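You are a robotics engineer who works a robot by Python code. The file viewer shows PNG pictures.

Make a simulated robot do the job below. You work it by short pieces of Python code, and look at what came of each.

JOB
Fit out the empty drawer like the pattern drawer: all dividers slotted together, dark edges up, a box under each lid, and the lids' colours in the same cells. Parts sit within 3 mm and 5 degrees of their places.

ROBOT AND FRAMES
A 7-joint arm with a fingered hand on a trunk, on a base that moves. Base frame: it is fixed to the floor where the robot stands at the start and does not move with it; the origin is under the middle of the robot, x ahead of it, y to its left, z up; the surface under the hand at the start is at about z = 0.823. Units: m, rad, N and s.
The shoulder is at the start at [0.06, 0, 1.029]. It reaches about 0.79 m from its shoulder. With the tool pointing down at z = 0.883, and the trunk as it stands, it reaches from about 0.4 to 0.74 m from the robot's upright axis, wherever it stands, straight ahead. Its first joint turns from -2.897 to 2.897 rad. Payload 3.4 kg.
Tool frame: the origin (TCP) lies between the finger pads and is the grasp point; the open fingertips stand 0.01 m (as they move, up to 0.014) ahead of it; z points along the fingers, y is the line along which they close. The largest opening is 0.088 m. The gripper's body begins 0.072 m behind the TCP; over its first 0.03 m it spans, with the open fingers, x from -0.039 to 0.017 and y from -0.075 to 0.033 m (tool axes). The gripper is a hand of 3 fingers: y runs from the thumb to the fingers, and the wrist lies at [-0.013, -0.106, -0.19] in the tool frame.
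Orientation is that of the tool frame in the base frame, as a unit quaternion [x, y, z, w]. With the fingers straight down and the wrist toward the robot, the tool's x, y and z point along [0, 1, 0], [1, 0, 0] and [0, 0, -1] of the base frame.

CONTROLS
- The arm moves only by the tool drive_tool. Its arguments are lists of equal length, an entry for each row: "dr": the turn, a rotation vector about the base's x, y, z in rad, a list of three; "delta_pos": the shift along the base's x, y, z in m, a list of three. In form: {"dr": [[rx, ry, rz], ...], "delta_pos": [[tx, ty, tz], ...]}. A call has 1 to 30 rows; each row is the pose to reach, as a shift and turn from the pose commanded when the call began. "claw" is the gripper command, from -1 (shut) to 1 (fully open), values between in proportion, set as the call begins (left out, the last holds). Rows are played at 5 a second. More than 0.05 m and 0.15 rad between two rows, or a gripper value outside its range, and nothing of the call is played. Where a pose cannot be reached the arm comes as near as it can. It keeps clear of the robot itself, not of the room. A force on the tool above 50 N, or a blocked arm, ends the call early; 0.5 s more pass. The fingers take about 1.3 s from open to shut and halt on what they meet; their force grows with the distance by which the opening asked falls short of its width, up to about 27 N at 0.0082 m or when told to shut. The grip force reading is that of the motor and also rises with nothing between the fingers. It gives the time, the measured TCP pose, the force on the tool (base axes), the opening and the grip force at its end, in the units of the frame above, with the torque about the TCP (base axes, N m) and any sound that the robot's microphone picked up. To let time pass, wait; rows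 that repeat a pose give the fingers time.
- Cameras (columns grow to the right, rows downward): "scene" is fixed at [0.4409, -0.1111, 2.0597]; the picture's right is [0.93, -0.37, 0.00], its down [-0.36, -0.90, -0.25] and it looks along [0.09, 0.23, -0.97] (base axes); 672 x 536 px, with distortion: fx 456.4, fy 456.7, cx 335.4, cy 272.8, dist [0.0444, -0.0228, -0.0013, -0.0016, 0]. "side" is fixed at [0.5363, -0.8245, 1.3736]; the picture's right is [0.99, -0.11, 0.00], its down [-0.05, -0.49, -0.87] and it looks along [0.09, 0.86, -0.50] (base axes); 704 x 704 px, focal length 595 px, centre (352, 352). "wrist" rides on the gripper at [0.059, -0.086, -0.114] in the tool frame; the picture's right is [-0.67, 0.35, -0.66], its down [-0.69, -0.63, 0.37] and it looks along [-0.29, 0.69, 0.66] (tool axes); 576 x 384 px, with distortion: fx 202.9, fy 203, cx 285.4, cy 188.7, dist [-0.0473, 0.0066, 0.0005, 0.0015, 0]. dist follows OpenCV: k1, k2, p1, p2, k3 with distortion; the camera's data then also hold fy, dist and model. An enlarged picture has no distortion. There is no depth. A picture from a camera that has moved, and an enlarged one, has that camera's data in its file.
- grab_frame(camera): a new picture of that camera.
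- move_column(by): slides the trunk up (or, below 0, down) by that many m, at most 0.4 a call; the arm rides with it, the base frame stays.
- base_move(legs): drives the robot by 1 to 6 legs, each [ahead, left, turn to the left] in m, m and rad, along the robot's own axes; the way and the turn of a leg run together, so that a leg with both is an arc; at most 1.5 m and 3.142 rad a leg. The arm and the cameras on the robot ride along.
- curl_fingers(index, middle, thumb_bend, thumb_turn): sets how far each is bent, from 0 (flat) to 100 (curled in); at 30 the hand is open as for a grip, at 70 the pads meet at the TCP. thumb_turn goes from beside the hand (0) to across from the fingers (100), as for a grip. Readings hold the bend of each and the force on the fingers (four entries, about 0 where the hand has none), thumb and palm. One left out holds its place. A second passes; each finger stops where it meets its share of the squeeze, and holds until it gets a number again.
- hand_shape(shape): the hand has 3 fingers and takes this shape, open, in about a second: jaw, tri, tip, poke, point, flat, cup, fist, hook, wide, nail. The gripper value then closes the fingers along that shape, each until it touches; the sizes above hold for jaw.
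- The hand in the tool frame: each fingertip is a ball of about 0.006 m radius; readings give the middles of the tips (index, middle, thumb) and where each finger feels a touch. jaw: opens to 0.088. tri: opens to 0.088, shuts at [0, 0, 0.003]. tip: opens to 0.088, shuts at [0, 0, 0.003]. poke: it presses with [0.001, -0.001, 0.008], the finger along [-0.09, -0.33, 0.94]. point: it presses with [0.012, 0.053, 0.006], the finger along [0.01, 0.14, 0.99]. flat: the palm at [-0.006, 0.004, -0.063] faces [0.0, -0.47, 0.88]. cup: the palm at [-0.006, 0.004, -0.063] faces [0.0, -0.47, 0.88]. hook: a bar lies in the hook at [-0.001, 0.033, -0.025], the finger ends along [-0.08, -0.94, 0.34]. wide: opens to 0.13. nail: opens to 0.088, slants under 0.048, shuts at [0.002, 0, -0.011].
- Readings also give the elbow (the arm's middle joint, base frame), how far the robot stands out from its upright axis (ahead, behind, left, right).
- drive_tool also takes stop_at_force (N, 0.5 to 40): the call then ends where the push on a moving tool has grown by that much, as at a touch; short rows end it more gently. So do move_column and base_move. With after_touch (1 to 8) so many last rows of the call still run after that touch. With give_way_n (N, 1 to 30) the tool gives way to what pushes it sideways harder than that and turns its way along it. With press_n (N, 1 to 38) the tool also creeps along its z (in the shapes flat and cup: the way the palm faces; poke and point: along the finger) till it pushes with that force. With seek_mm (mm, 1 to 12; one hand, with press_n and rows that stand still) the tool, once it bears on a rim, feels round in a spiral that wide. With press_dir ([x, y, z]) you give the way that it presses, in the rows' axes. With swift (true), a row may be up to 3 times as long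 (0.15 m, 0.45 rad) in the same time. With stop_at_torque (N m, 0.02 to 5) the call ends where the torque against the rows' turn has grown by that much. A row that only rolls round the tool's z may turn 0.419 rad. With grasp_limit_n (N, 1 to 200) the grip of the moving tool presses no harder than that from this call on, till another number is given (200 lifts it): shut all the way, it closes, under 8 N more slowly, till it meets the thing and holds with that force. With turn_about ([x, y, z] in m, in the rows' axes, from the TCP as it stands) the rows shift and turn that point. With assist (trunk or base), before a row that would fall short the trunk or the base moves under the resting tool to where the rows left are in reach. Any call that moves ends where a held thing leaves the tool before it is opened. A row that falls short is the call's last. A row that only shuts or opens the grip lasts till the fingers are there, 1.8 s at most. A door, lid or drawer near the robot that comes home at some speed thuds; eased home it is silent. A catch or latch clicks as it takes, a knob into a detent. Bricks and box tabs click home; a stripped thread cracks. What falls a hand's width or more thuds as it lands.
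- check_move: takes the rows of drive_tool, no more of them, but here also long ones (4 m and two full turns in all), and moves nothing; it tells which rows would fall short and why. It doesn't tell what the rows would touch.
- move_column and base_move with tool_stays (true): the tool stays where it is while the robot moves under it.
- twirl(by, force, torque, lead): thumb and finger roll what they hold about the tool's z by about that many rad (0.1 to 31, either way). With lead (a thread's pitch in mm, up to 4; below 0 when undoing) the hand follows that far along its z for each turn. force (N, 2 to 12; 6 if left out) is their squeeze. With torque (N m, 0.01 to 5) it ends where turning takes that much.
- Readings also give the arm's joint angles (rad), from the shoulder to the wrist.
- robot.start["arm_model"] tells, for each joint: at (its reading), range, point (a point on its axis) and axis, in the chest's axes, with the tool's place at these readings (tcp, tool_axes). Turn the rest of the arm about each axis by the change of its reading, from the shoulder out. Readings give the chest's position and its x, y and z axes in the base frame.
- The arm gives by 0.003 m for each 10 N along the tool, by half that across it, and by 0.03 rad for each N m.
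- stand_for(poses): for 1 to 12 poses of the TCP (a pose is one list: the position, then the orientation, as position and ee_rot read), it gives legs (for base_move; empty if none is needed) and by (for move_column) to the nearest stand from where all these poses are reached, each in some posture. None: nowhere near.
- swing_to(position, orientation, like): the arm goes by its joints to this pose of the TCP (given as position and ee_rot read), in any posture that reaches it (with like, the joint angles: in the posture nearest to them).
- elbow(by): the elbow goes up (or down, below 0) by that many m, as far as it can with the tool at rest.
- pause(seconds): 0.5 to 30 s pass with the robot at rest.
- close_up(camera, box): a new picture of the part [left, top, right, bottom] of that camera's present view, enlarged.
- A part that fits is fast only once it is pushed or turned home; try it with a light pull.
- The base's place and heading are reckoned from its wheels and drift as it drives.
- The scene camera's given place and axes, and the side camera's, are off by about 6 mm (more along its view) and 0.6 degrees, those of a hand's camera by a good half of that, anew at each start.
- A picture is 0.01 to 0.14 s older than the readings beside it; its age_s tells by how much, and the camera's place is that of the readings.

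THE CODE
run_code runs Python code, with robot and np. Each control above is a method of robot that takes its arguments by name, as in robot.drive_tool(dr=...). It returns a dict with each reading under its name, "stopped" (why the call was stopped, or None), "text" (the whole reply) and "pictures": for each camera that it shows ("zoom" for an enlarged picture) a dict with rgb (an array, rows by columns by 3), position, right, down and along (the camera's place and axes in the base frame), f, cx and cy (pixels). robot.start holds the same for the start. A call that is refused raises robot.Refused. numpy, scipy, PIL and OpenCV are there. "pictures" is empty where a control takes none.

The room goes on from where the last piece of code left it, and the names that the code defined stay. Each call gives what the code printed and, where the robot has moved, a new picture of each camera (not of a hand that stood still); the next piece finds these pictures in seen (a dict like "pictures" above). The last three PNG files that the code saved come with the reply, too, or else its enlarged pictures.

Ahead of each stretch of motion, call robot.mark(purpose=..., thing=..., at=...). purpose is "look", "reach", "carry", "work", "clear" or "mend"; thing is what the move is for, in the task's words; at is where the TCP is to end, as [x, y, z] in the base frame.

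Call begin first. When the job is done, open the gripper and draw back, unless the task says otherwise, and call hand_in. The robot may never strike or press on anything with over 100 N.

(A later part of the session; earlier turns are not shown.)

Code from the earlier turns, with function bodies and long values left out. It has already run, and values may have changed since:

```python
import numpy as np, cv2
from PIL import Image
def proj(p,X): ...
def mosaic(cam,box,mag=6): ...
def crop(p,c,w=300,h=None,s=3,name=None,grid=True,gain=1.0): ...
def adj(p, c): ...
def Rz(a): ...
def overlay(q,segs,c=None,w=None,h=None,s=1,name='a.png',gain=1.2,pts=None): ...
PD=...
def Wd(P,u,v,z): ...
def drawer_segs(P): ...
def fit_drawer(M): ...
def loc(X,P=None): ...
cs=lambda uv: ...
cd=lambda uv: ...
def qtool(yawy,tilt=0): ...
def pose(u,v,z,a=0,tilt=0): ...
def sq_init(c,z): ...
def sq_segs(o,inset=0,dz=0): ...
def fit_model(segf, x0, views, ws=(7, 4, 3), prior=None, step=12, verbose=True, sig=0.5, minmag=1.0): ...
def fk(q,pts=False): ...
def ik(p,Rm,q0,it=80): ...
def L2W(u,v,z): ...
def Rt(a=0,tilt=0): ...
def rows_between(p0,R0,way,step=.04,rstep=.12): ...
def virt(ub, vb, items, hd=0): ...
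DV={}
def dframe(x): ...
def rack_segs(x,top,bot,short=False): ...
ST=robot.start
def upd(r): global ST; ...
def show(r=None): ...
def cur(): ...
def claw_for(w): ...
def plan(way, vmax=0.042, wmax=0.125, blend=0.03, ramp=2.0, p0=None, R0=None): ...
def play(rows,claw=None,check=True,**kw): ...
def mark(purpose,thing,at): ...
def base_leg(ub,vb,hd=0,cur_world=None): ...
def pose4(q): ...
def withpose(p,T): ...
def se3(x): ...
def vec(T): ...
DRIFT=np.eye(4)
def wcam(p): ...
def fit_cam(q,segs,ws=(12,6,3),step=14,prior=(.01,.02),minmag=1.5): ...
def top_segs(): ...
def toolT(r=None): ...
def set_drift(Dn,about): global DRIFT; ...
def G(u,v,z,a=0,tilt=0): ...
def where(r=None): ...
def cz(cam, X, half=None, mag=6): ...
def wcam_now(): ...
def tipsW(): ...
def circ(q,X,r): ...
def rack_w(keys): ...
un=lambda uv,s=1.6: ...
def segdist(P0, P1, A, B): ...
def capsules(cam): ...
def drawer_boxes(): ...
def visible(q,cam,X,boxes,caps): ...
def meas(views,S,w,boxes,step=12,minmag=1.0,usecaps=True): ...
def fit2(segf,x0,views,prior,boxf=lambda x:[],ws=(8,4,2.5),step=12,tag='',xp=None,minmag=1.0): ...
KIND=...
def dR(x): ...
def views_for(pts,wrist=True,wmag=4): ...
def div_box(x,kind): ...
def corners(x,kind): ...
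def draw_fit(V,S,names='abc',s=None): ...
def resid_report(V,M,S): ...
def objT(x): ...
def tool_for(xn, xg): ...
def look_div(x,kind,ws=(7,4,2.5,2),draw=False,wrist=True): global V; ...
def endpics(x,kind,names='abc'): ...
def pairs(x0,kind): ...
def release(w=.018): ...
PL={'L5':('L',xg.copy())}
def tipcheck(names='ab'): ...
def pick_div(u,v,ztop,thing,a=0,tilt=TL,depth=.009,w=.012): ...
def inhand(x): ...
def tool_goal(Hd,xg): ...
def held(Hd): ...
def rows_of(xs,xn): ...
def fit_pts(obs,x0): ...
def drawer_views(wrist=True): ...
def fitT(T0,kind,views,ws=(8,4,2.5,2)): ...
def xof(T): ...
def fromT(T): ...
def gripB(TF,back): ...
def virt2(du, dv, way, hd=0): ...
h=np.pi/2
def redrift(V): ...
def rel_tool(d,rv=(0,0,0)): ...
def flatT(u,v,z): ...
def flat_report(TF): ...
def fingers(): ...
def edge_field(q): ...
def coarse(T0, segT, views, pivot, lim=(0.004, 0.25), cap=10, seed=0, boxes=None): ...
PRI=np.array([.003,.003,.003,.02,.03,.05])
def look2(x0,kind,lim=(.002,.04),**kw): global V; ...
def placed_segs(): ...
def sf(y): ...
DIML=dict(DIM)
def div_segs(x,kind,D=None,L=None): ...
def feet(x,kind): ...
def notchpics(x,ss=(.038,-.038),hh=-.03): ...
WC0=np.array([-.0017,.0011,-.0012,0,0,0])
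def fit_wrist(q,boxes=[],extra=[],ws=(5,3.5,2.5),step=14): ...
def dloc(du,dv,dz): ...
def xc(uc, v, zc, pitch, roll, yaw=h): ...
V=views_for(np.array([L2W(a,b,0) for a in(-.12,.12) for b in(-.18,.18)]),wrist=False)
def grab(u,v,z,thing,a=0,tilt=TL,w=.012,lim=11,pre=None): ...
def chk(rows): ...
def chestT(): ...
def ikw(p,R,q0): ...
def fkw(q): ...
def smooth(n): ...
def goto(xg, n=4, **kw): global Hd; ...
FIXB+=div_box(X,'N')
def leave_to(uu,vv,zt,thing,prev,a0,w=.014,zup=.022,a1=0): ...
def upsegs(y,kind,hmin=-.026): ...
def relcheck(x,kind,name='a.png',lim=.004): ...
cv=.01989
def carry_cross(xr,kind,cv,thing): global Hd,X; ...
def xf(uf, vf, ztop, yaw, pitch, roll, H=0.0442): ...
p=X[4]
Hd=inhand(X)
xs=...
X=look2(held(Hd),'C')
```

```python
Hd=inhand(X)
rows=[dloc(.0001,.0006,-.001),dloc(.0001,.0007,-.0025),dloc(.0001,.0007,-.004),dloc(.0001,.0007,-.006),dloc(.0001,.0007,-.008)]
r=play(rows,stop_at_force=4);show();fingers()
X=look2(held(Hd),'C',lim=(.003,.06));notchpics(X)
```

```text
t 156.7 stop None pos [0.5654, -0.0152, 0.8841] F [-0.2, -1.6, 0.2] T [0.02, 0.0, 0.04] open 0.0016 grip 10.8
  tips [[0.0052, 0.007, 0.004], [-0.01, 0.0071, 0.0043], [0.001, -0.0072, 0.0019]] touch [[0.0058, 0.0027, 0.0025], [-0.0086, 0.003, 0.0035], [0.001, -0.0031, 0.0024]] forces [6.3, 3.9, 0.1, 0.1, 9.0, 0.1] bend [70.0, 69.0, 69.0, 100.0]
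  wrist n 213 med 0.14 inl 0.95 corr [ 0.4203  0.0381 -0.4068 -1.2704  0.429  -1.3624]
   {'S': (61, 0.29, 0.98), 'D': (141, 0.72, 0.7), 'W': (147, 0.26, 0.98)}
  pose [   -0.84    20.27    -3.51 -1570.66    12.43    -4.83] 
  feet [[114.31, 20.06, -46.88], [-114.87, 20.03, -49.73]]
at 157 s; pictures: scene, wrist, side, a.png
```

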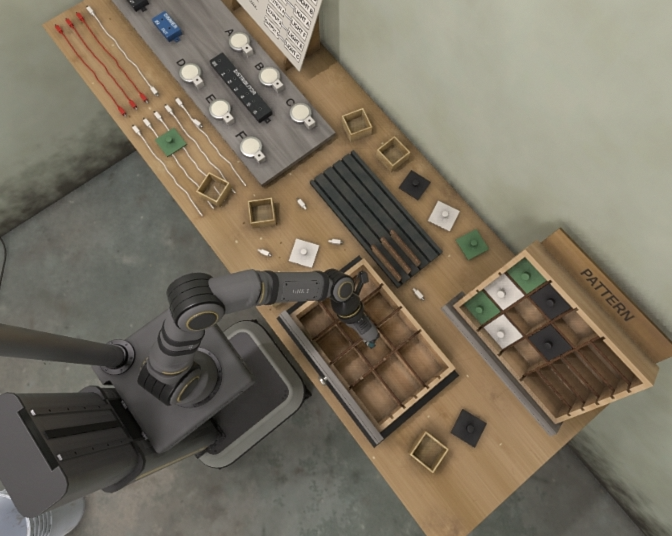

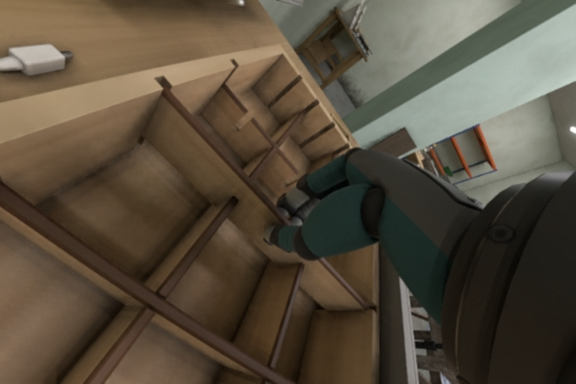

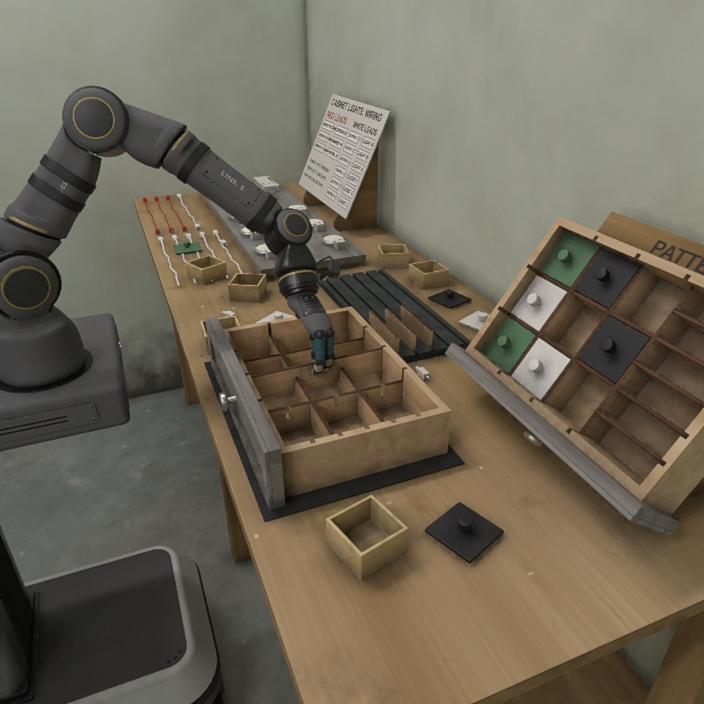

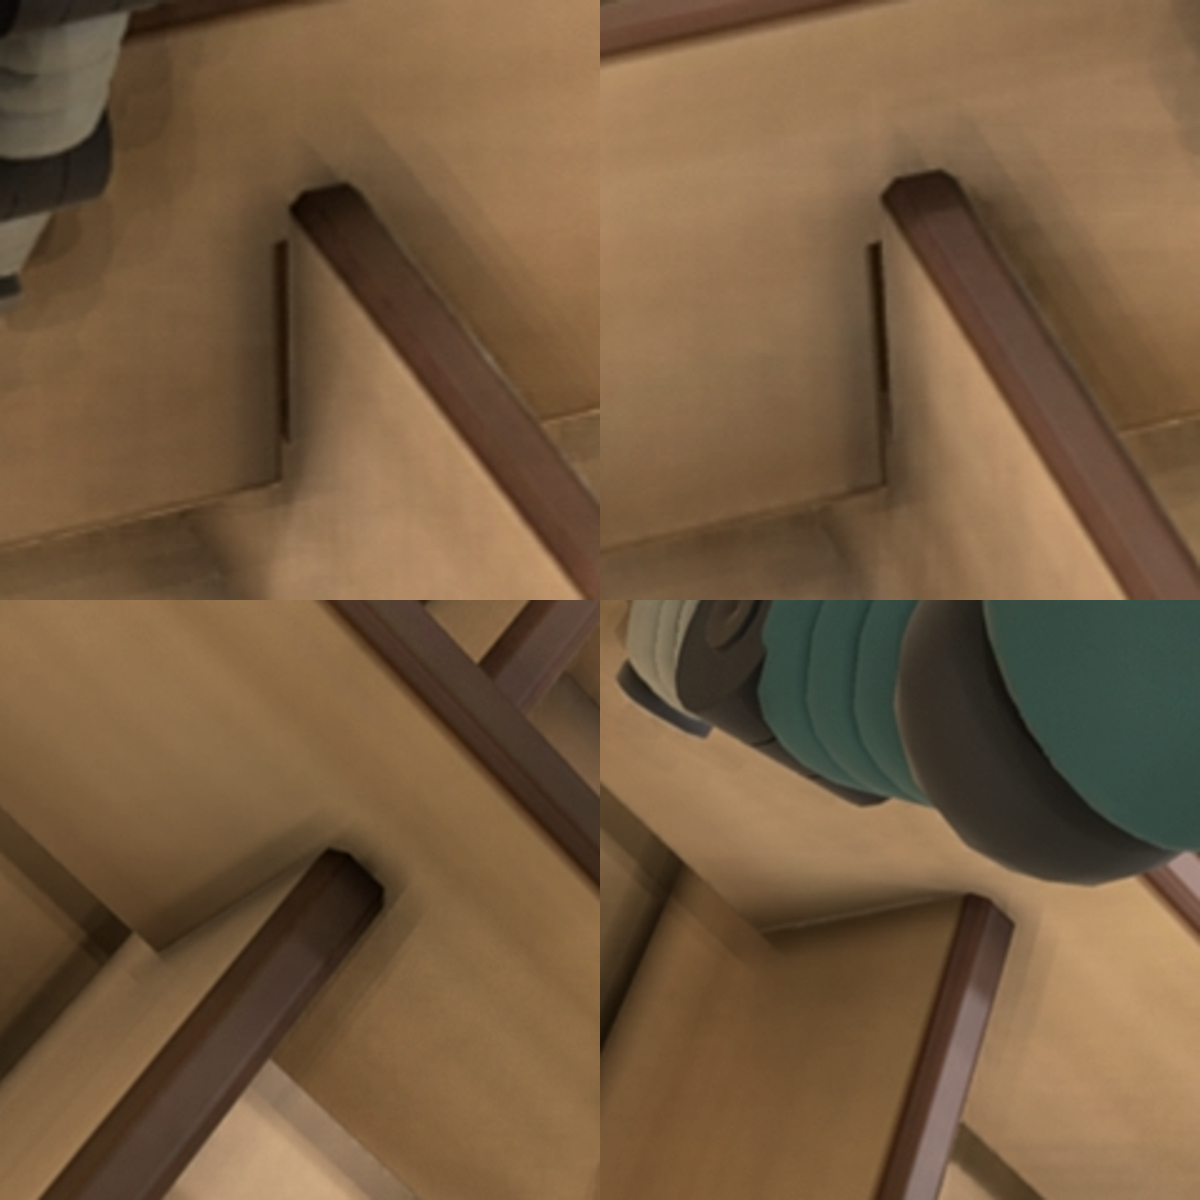

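```python
Hd=inhand(X)
r=play([dloc(.0004,-.0002,-.003),dloc(.0006,-.0003,-.008),dloc(.0006,-.0003,-.013),dloc(.0006,-.0003,-.0165),dloc(.0006,-.0003,-.0186)],stop_at_force=6);show();fingers()
X=look2(held(Hd),'C',lim=(.003,.04));notchpics(X,hh=-.012)
print({k:np.round(DV[k],4) for k in DV})
q=cz('side',L2W(.206,.143,-.045),half=60);Image.fromarray(np.clip(q['rgb']*1.3,0,255).astype(np.uint8)).save('b.png')
```

```text
t 158.0 stop None pos [0.5669, -0.0146, 0.8654] F [-0.2, -0.6, 3.1] T [-0.02, -0.01, -0.01] open 0.0016 grip 11.4
  tips [[0.0052, 0.007, 0.004], [-0.01, 0.0071, 0.0043], [0.001, -0.0072, 0.0019]] touch [[0.0055, 0.0031, 0.0026], [-0.0085, 0.0031, 0.0024], [0.0013, -0.0029, 0.0032]] forces [6.3, 4.1, 0.0, 0.1, 9.3, 0.1] bend [70.0, 69.0, 70.0, 100.0]
  wrist n 227 med 0.29 inl 0.89 corr [-0.1686  0.0054  1.4627  4.466   7.8664  3.076 ]
   {'S': (61, 0.27, 1.0), 'D': (113, 0.46, 0.71), 'W': (118, 0.38, 0.83)}
  pose [    0.95    20.17   -20.11 -1570.36    -6.77     0.98] 
  feet [[115.24, 20.27, -65.68], [-113.95, 20.17, -64.13]]
{'L5': array([ 0.3075,  0.2691, -0.0277,  0.0003,  0.0064,  0.3447,  0.0058,  0.0061,  0.0232, -0.0556,  0.0202,  0.0961]), 'L4': array([ 0.2737,  0.2695, -0.0279,  0.001 ,  0.0103,  0.3445,  0.0056,  0.0061,  0.0231, -0.0555,  0.0203,  0.0961]), 'C3': array([ 0.2394,  0.3413, -0.0273,  0.0022,  0.0063,  0.2285,  0.0054,  0.0064,  0.0225, -0.0377,  0.0379]), 'C2': array([ 0.2055,  0.3412, -0.0272,  0.0015,  0.0068,  0.2286,  0.0057,  0.0061,  0.0235, -0.0756,  0.0001,  0.0755, -0.0378,  0.0377]), 'C1': array([ 0.1715,  0.3413, -0.0271,  0.002 ,  0.006 ,  0.2283,  0.0056,  0.0062,  0.0225, -0.0378,  0.0378]), 'S3': array([ 0.2402,  0.1428, -0.0281,  0.    ,  0.0023,  0.1206,  0.0053,  0.008 ,  0.0225]), 'S2': array([ 0.2061,  0.1424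, -0.0277,  0.0008,  0.0071,  0.1202,  0.0055,  0.008 ,  0.0225]), 'S1': array([ 0.1721,  0.1426, -0.0275,  0.0001,  0.0009,  0.1206,  0.0055,  0.008 ,  0.0225])}
at 158 s; pictures: scene, wrist, side, a.png, b.png
```

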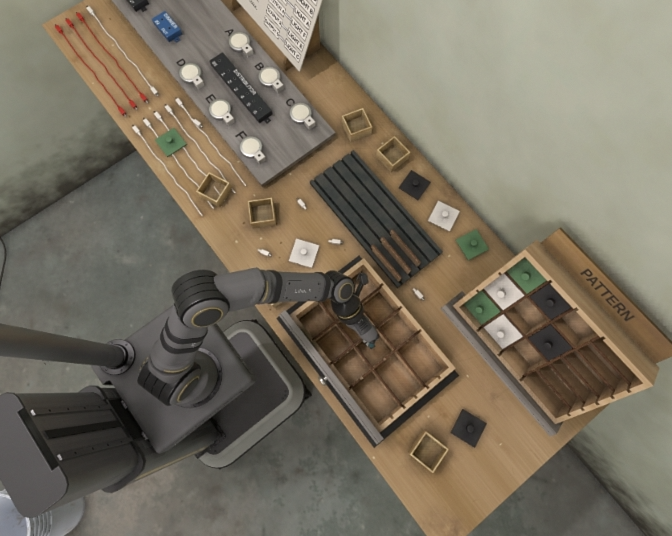

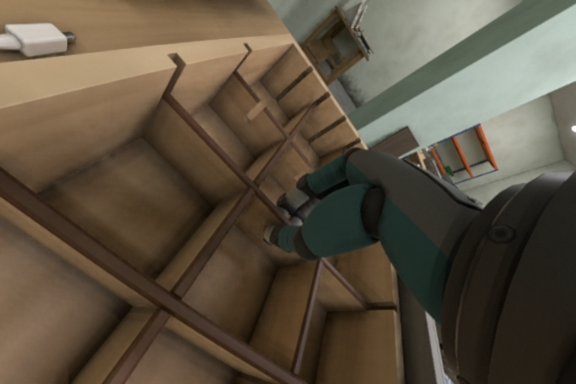

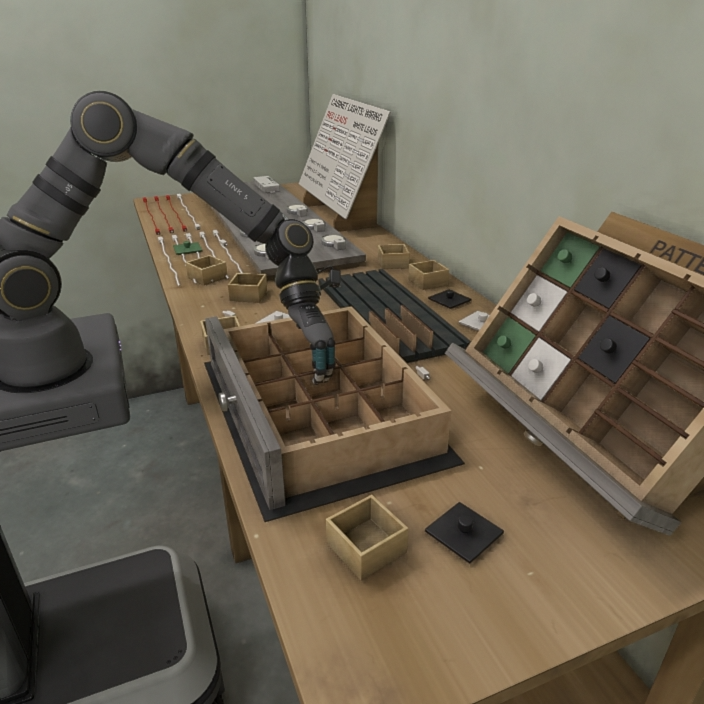

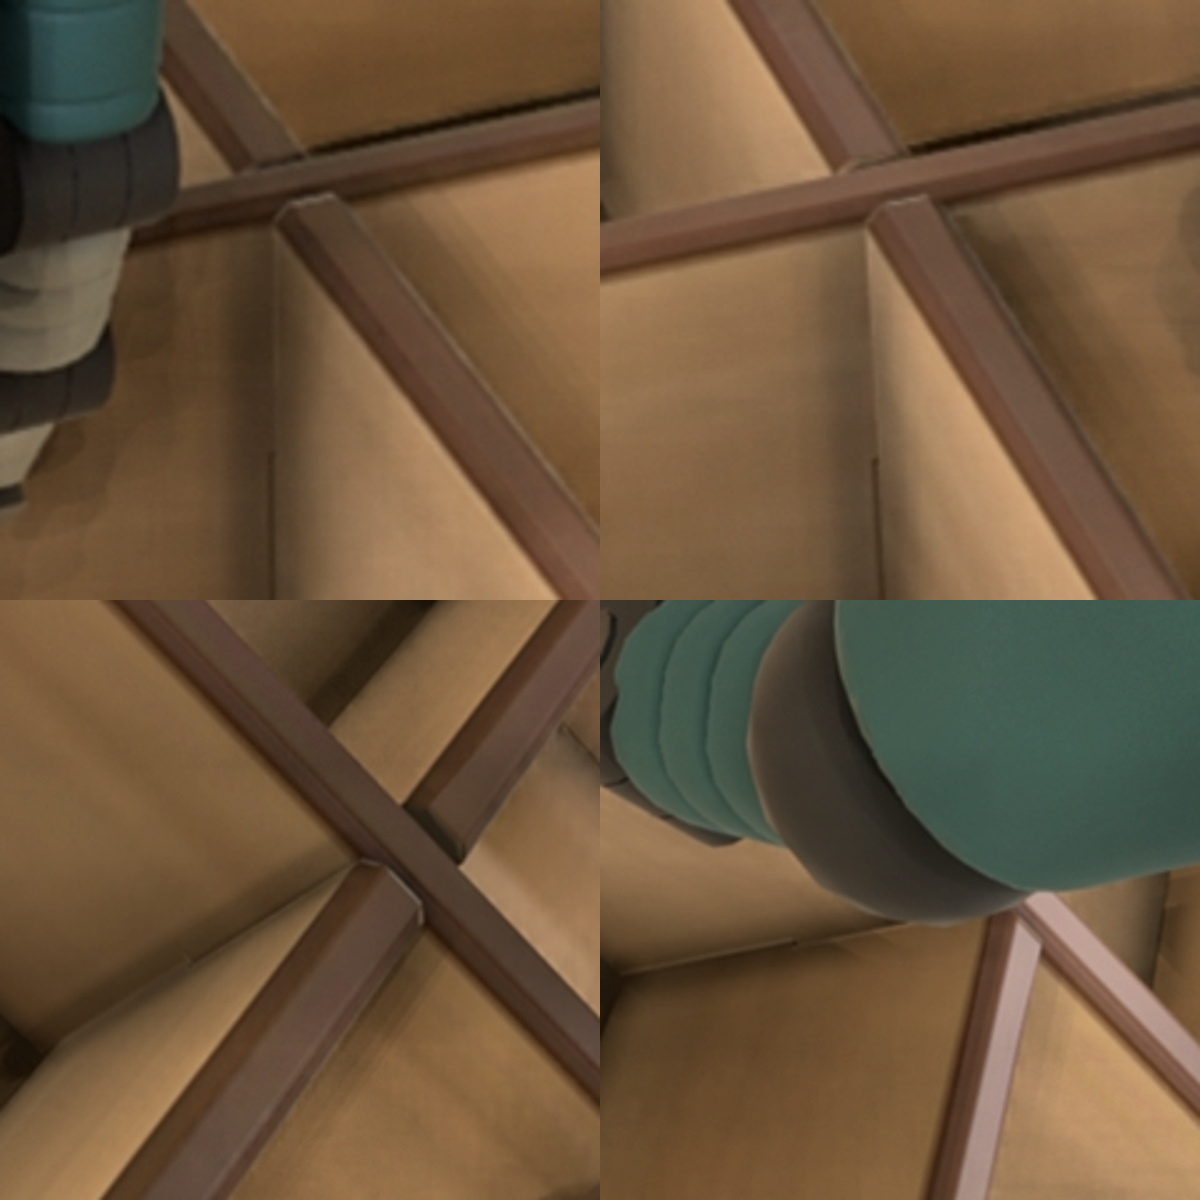

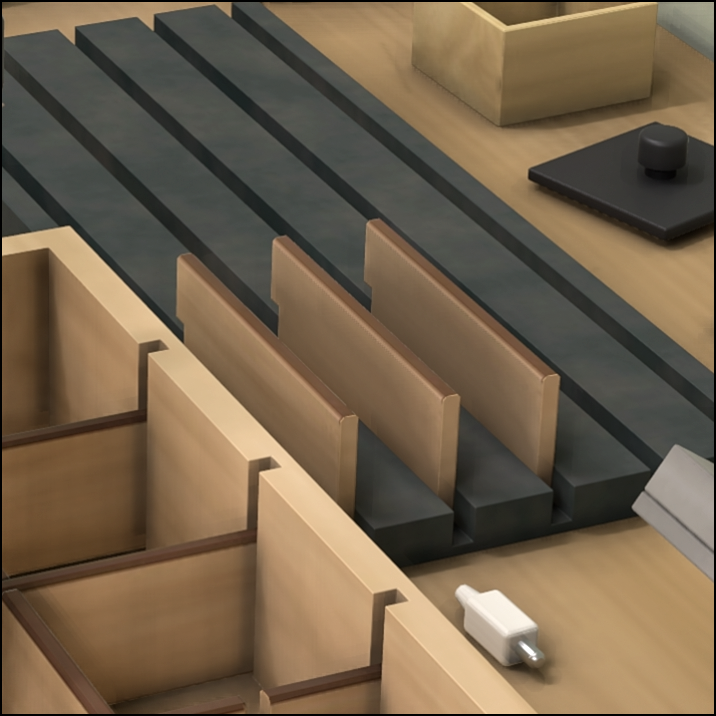

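```python
X[:]=[.0003,.0201,-.0209,-h,0,0];PL['C1']=('C',X.copy());FIXB+=div_box(X,'C')
uu,vv,zt=DV['S3'][:3]
leave_to(uu-.0015,vv+.0015,zt,'short divider','cross divider',-h)
xr=np.r_[DV['S3'][:4],0,0];y=relcheck(xr,'S')
tc=(DRIFT@toolT())[:3,3];q=cz('side',tc+[0,0,.03],half=62)
T=DRIFT@toolT();F=lambda a,b,c:(T@[a,b,c,1])[:3]
overlay(q,[(F(0,yy,.01),F(0,yy,-.08)) for yy in(-.047,-.035,0,.035)]+[(F(0,-.05,zz),F(0,.05,zz)) for zz in(0,-.025,-.045)],s=1.5,name='b.png',gain=1.5)
```

```text
t 159.1 stop None pos [0.5664, -0.0147, 0.8658] F [-1.1, -0.5, -0.6] T [-0.02, 0.01, 0.02] open 0.0136 grip 0.0
15
t 162.6 stop None pos [0.7573, 0.1681, 0.8781] F [0.2, 0.7, 0.6] T [0.02, -0.03, -0.03] open 0.014 grip 0.0
(array([ 0.2379,  0.1433, -0.0187]), array([ 0.0016, -0.0488,  0.0006])) [0.312, 1.0, 0.326, 0.965, -0.257, 0.522, -0.051]
   {'W': (30, 0.05, 1.0)}
  seen - known mm [-1.55 -1.07  2.47 -0.66  0.    0.  ]
at 163 s; pictures: scene, wrist, side, a.png, b.png
```

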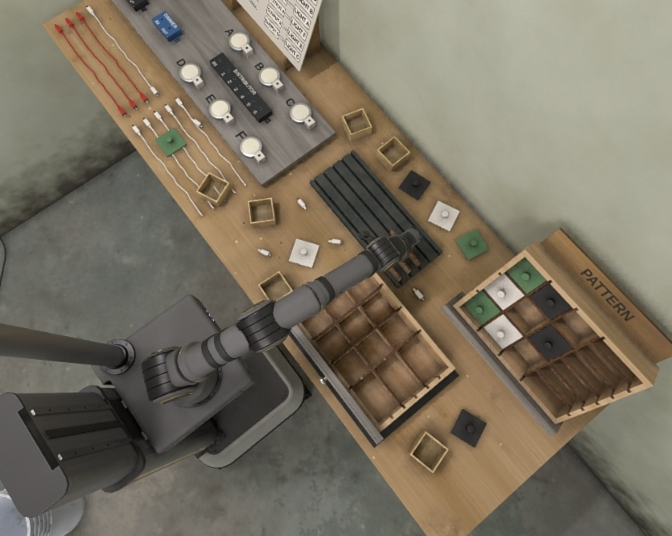

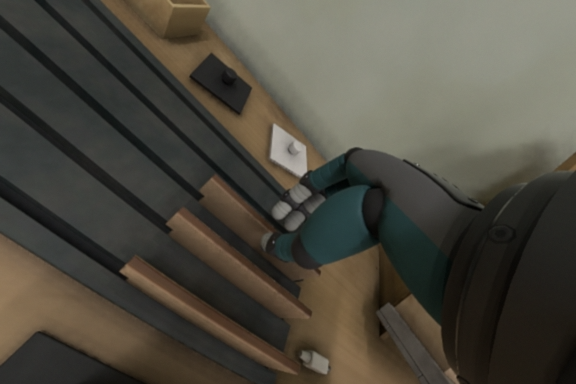

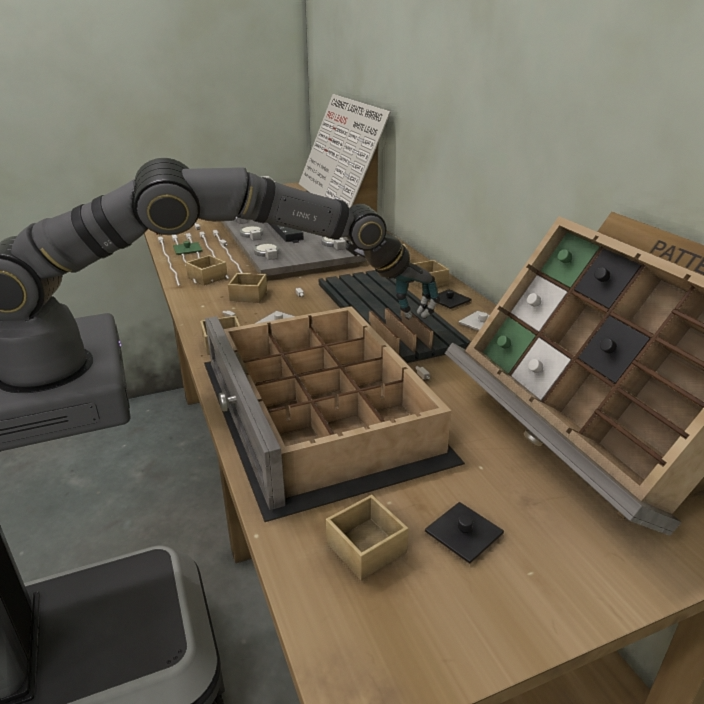

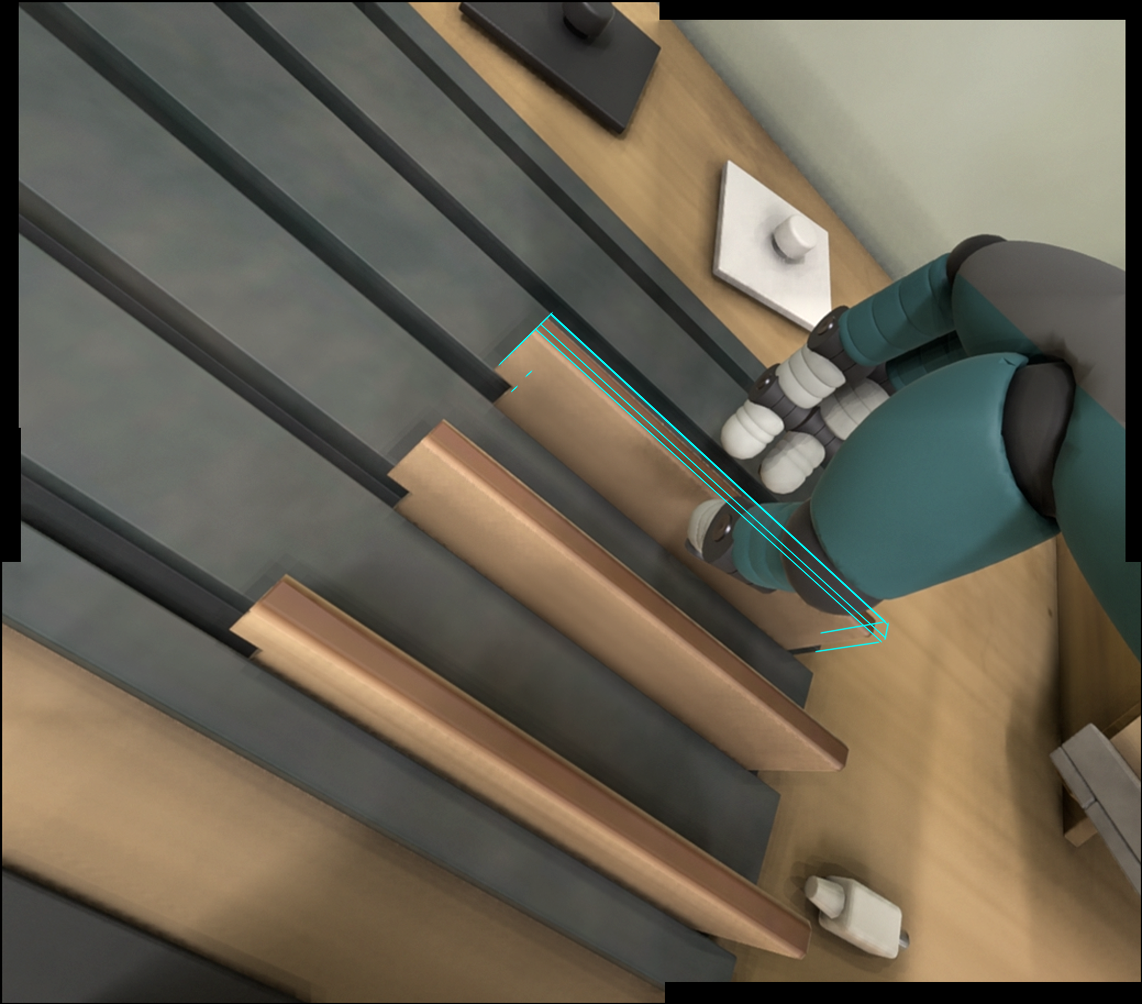

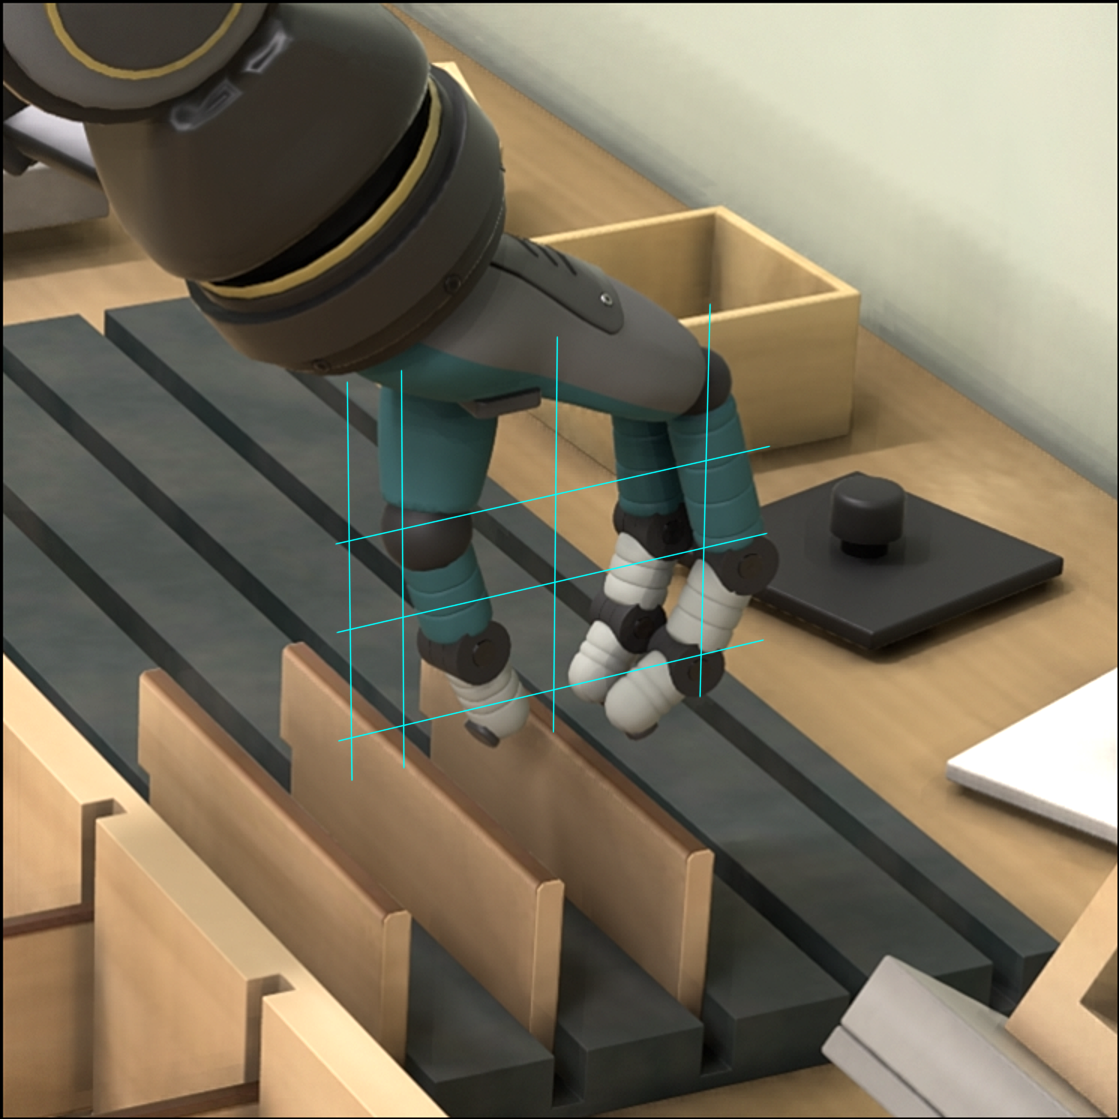

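```python
KIND['S']['L']=.1212
def relmulti(keys,name='a.png'):
    q=wcam(mosaic('wrist',[60,110,400,384],mag=3));q=adj(q,WC0)
    xs=[np.r_[DV[k][:2],-.0276,0,0,0] for k in keys];c=xs[0][:3]
    def segs(d):
        out=[]
        for x in xs:
            y=x.copy();y[:3]=c+d[:3]+Rz(d[3])@(x[:3]-c);y[3]+=d[3];out+=upsegs(y,'S')
        return out
    T1=coarse(objT(xs[0]),lambda T:segs(xof(T)[:4]-xs[0][:4]),{'W':q},L2W(*c),lim=(.004,.002),cap=6)
    d=fit2(segs,xof(T1)[:4]-xs[0][:4],{'W':q},np.array([.003,.003,.002,.005]),ws=(4,2.5,2),xp=np.zeros(4))
    overlay(q,[(s[0],s[1]) for s in segs(d)],s=1.1,name=name,gain=1.3);print('  seen - known mm',np.round(d*1000,2));return xs[0]+np.r_[d,0,0]
y=relmulti(['S3','S2','S1'])
```

```text
{'W': (130, 0.2, 0.95)}
  seen - known mm [-0.81 -0.71 -1.56 -0.77]
at 163 s; pictures: a.png
```

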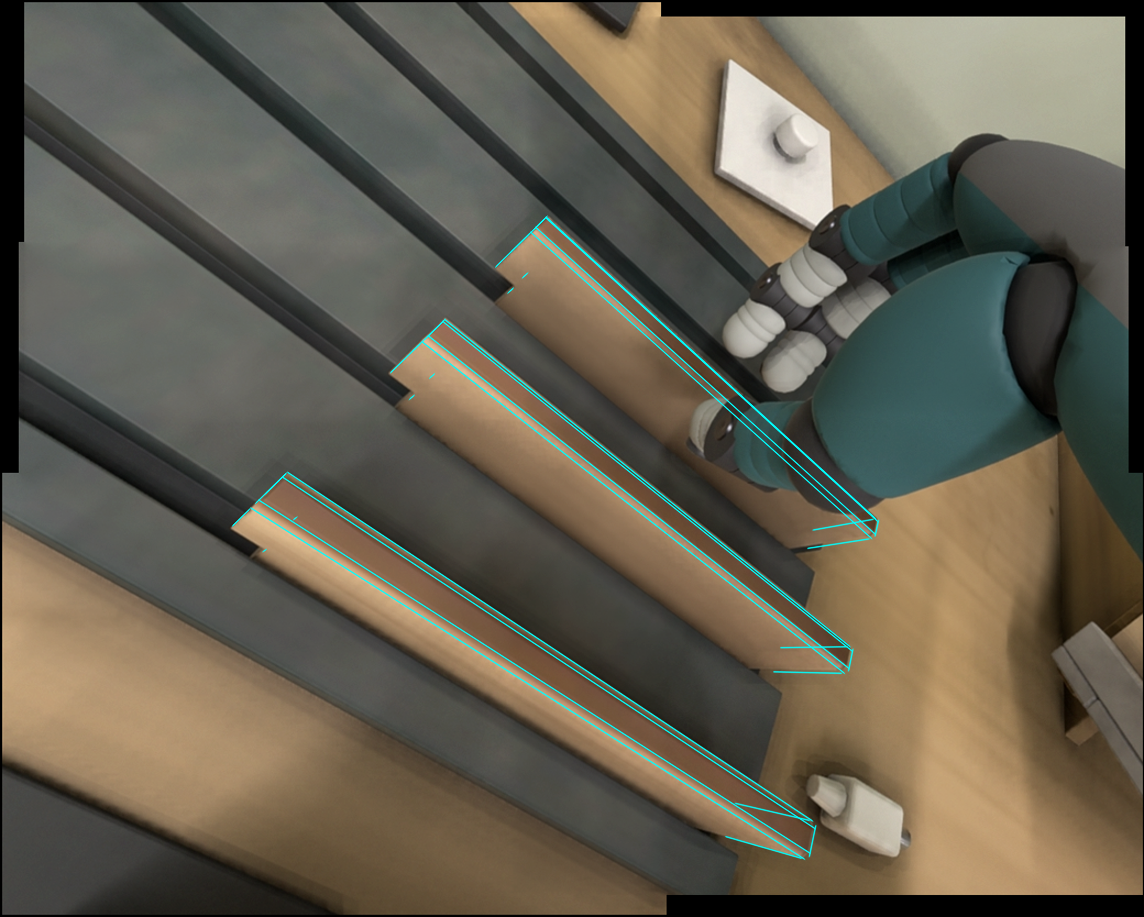

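```python
SV=-.1138
def carry_short(xr,ut):
    global Hd,X
    Hd=inhand(xr);assert ST['grasp_force']>8
    u,v,z=where()[0];p0,R0=cur()
    xg=np.array([ut,SV,.0445+.005,0,0,0]);pg,Rg=tool_goal(Hd,xg)
    mark('carry','short divider',pg-[0,0,.07])
    rows=plan([(p0+[0,0,.09],R0),(pg+Rz(PD['yaw'])@[.012,.012,.022],Rg),(pg,Rg)],blend=[.04,.015],vmax=.035,wmax=.12,ramp=3);print(len(rows))
    r=play(rows);show();print(where());fingers()
grab(y[0]-.0003,y[1],y[2]-.007,'short divider',w=None)
carry_short(y,0)
X=look2(held(Hd),'S',lim=(.004,.15));draw_fit(V,fit2.S)
```

```text
t 163.8 stop None pos [0.7578, 0.1686, 0.8614] F [-0.1, 0.1, -0.1] T [0.03, 0.02, -0.02] open 0.014 grip 0.1
(array([ 0.2385,  0.1437, -0.0354]), array([ 0.0016, -0.0488, -0.0022]))
t 165.0 stop None pos [0.7579, 0.1686, 0.8615] F [-0.3, 0.1, -0.6] T [-0.03, 0.0, -0.01] open 0.0009 grip 11.1
  tips [[0.0044, 0.0069, 0.0022], [-0.0087, 0.0066, 0.0042], [0.0001, -0.0063, 0.0024]] touch [[0.0045, 0.0029, 0.0033], [-0.0094, 0.0022, 0.0035], [0.0, -0.0024, 0.0021]] forces [5.3, 4.8, 0.0, 0.1, 9.8, 0.1] bend [69.0, 69.0, 69.0, 100.0]
16
t 169.3 stop None pos [0.6005, -0.1448, 0.9407] F [0.0, -0.3, 0.9] T [0.01, -0.01, -0.01] open 0.0012 grip 11.1
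(array([-0.0001, -0.1133,  0.0439]), array([ 0.0016, -0.0488, -0.0022]))
  tips [[0.004, 0.0056, 0.0028], [-0.0093, 0.0063, 0.0027], [0.0, -0.0071, 0.0035]] touch [[0.0052, 0.0028, 0.0025], [-0.0093, 0.0018, 0.0029], [0.0, -0.0033, 0.0028]] forces [5.6, 4.9, 0.0, 0.0, 10.6, 0.0] bend [70.0, 70.0, 69.0, 100.0]
  wrist n 105 med 0.19 inl 0.98 corr [ 0.0695  0.2398  0.0932 -1.0112  0.2974 -0.3888]
   {'S': (25, 0.69, 0.56), 'D': (57, 0.37, 0.96), 'W': (92, 0.27, 0.88)}
  pose [  -1.2  -114.28   51.37  -61.44   16.23  -31.55] 
  feet [[3.97, -53.16, 7.58], [-3.47, -174.12, 5.61]]
at 169 s; pictures: scene, wrist, side, a.png, b.png, c.png
```

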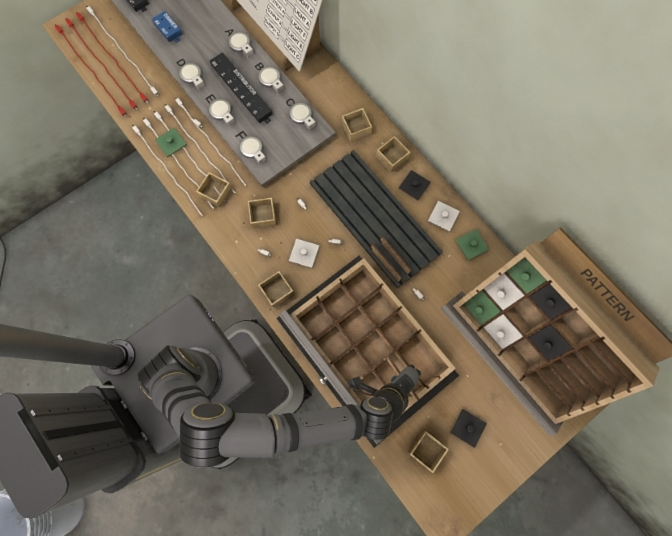

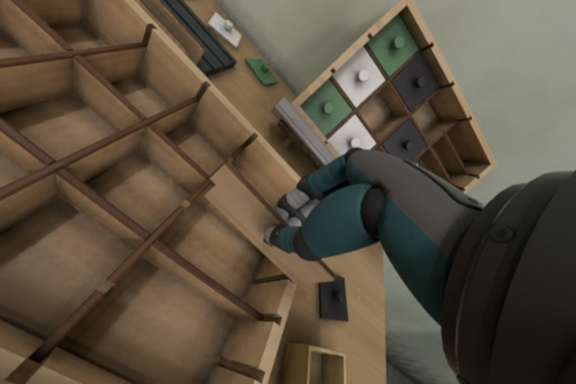

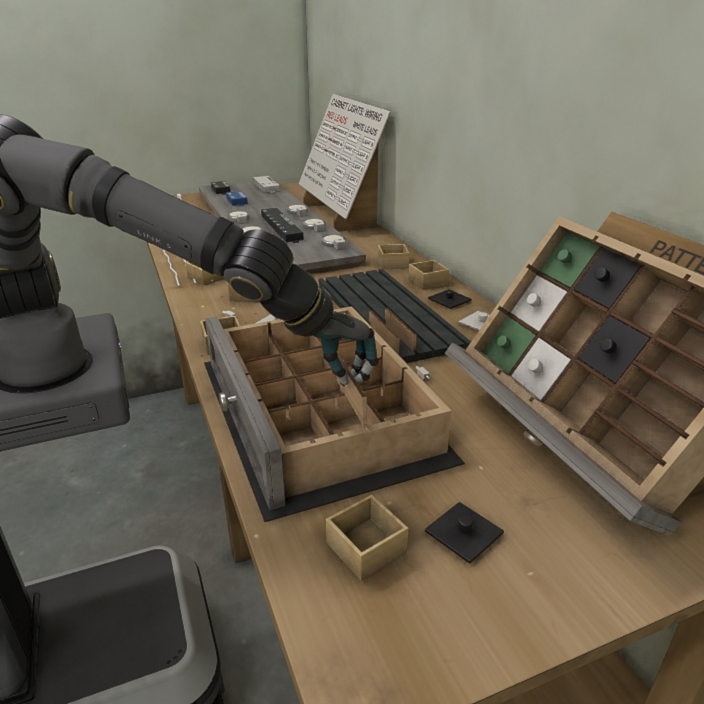

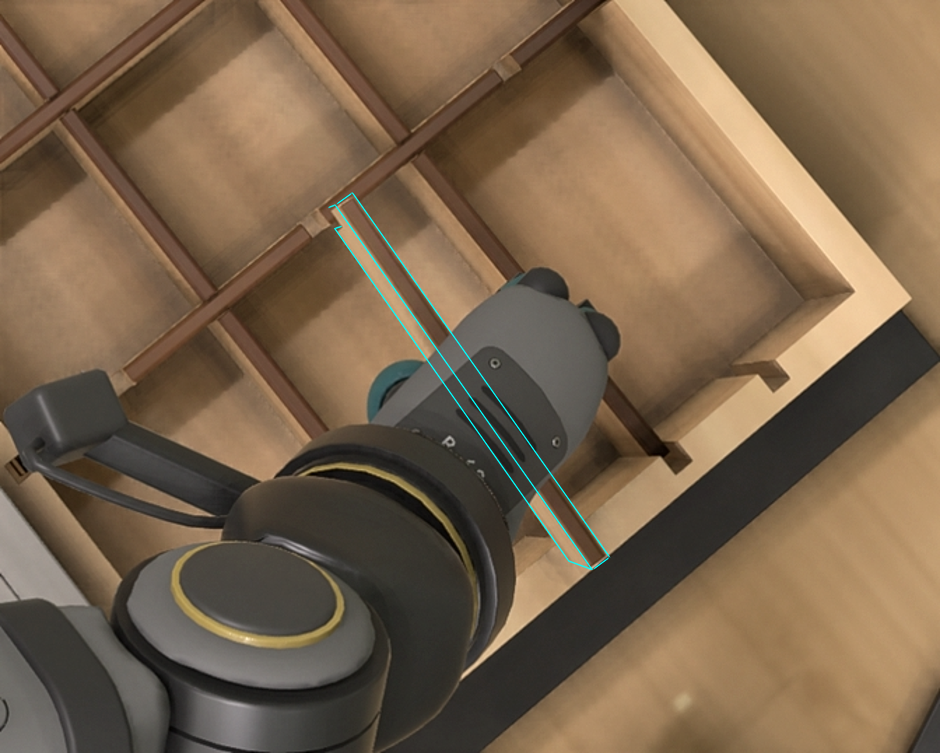

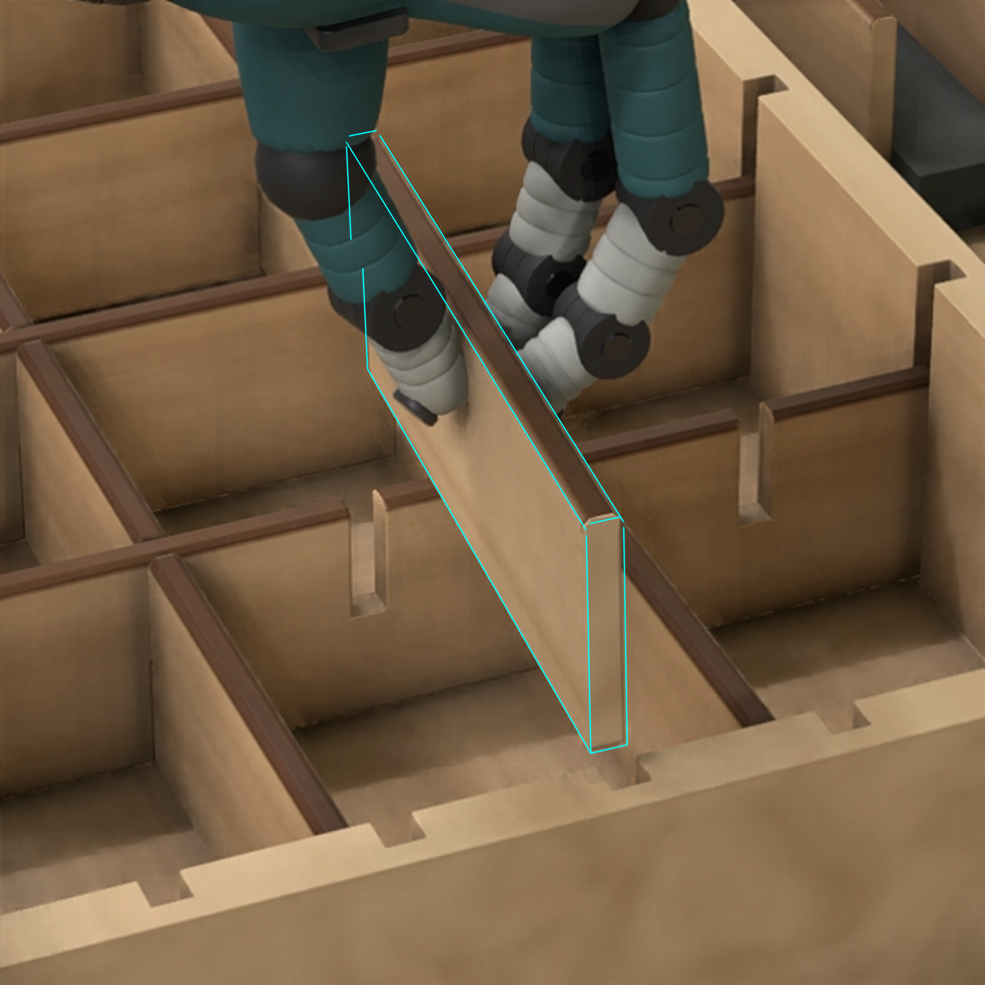

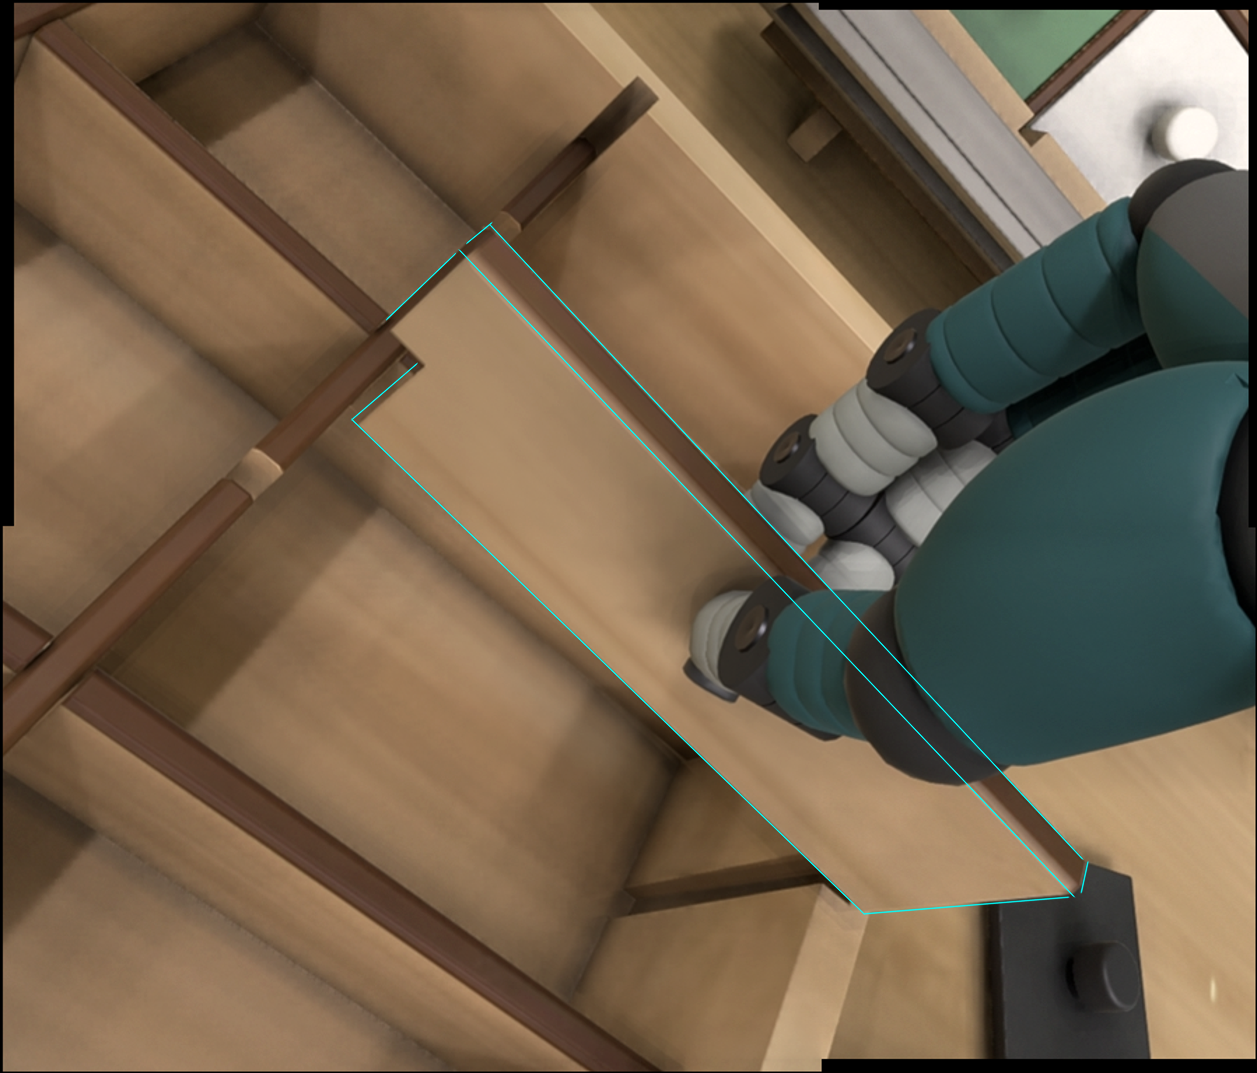

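```python
def sf(y):
    KIND['S']['tab']=y[7];return div_segs(y[:6],'S',L=y[6],D=dict(DIML,H=y[8]))
yy=fit2(sf,np.r_[X,.1206,.0065,.0436],V,np.r_[PRI,.001,.001,.001],ws=(6,4,2.5,2),step=8);print(np.round(yy*1000,2))
KIND['S']['L']=float(yy[6]);KIND['S']['tab']=float(yy[7]);X=yy[:6];print(feet(X,'S'))
print([ (s[0],np.round(loc(s[1])*1000,2),np.round(loc(s[2])*1000,2)) for s in drawer_segs(PD) if s[0][0]=='g' and loc(s[1])[1]<-.16 and abs(loc(s[1])[0])<.01])
```

```text
{'S': (34, 0.49, 0.74), 'D': (87, 0.35, 0.99), 'W': (142, 0.2, 0.99)}
[  -0.84 -114.74   50.79  -63.91   14.77  -21.75  119.81    6.31   42.84]
[[   3.998   -54.3688    6.8904]
 [  -3.6533 -173.918     5.1214]]
[('gRv21', array([   3.33, -168.93,   -4.  ]), array([   3.33, -168.93,  -61.39])), ('gRt21', array([   3.33, -168.93,    0.  ]), array([   3.33, -175.84,    0.  ])), ('gRv2-1', array([  -3.33, -168.93,   -4.  ]), array([  -3.33, -168.93,  -61.39])), ('gRt2-1', array([  -3.33, -168.93,    0.  ]), array([  -3.33, -175.84,    0.  ])), ('gRe2', array([  -3.33, -175.84,    0.  ]), array([   3.33, -175.84,    0.  ]))]
at 169 s; pictures: none, as the robot has not moved
```

```python
KIND['S']['L']=.120;SV=-.1139
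def spics(x):
    F=dframe(x);L=KIND['S']['L'];out=[]
    for k in 'SDW':
        ims=[]
        for s,hh in((1,-.022),(-1,-.035)):
            c=proj(V[k],F(0,s*L/2,hh))[0];w={'S':110,'D':170,'W':220}[k]
            ims.append(crop(V[k],c,w=w,h=w,s=450/w+1e-6,gain=1.3)[0][:450,:450])
        out.append(np.concatenate(ims,0))
    Image.fromarray(np.concatenate(out,1)).save('a.png')
goto(xf(0,SV,.0462,0,.003,-.005,H=.0436),n=4);fingers()
X=look2(held(Hd),'S',lim=(.003,.06));spics(X)
```

```text
t 170.5 stop None pos [0.6006, -0.1446, 0.9366] F [-0.6, -0.1, -0.1] T [0.01, 0.0, 0.0] open 0.0012 grip 10.8
  tips [[0.004, 0.0056, 0.0028], [-0.0093, 0.0063, 0.0027], [0.0, -0.0071, 0.0035]] touch [[0.005, 0.003, 0.0033], [-0.0091, 0.0018, 0.0035], [0.0002, -0.0025, 0.0035]] forces [5.6, 4.9, 0.0, 0.0, 10.6, 0.1] bend [70.0, 70.0, 69.0, 100.0]
  wrist n 97 med 0.19 inl 0.99 corr [ 0.6701  0.1562  0.8519  1.5883  4.7138 -1.99  ]
   {'S': (15, 0.61, 0.93), 'D': (63, 0.41, 0.98), 'W': (92, 0.3, 0.96)}
  pose [  -1.76 -113.74   46.99    2.45    2.63  -12.65] 
  feet [[-1.34, -53.62, 2.35], [-1.04, -173.62, 2.04]]
at 170 s; pictures: scene, wrist, side, a.png
```

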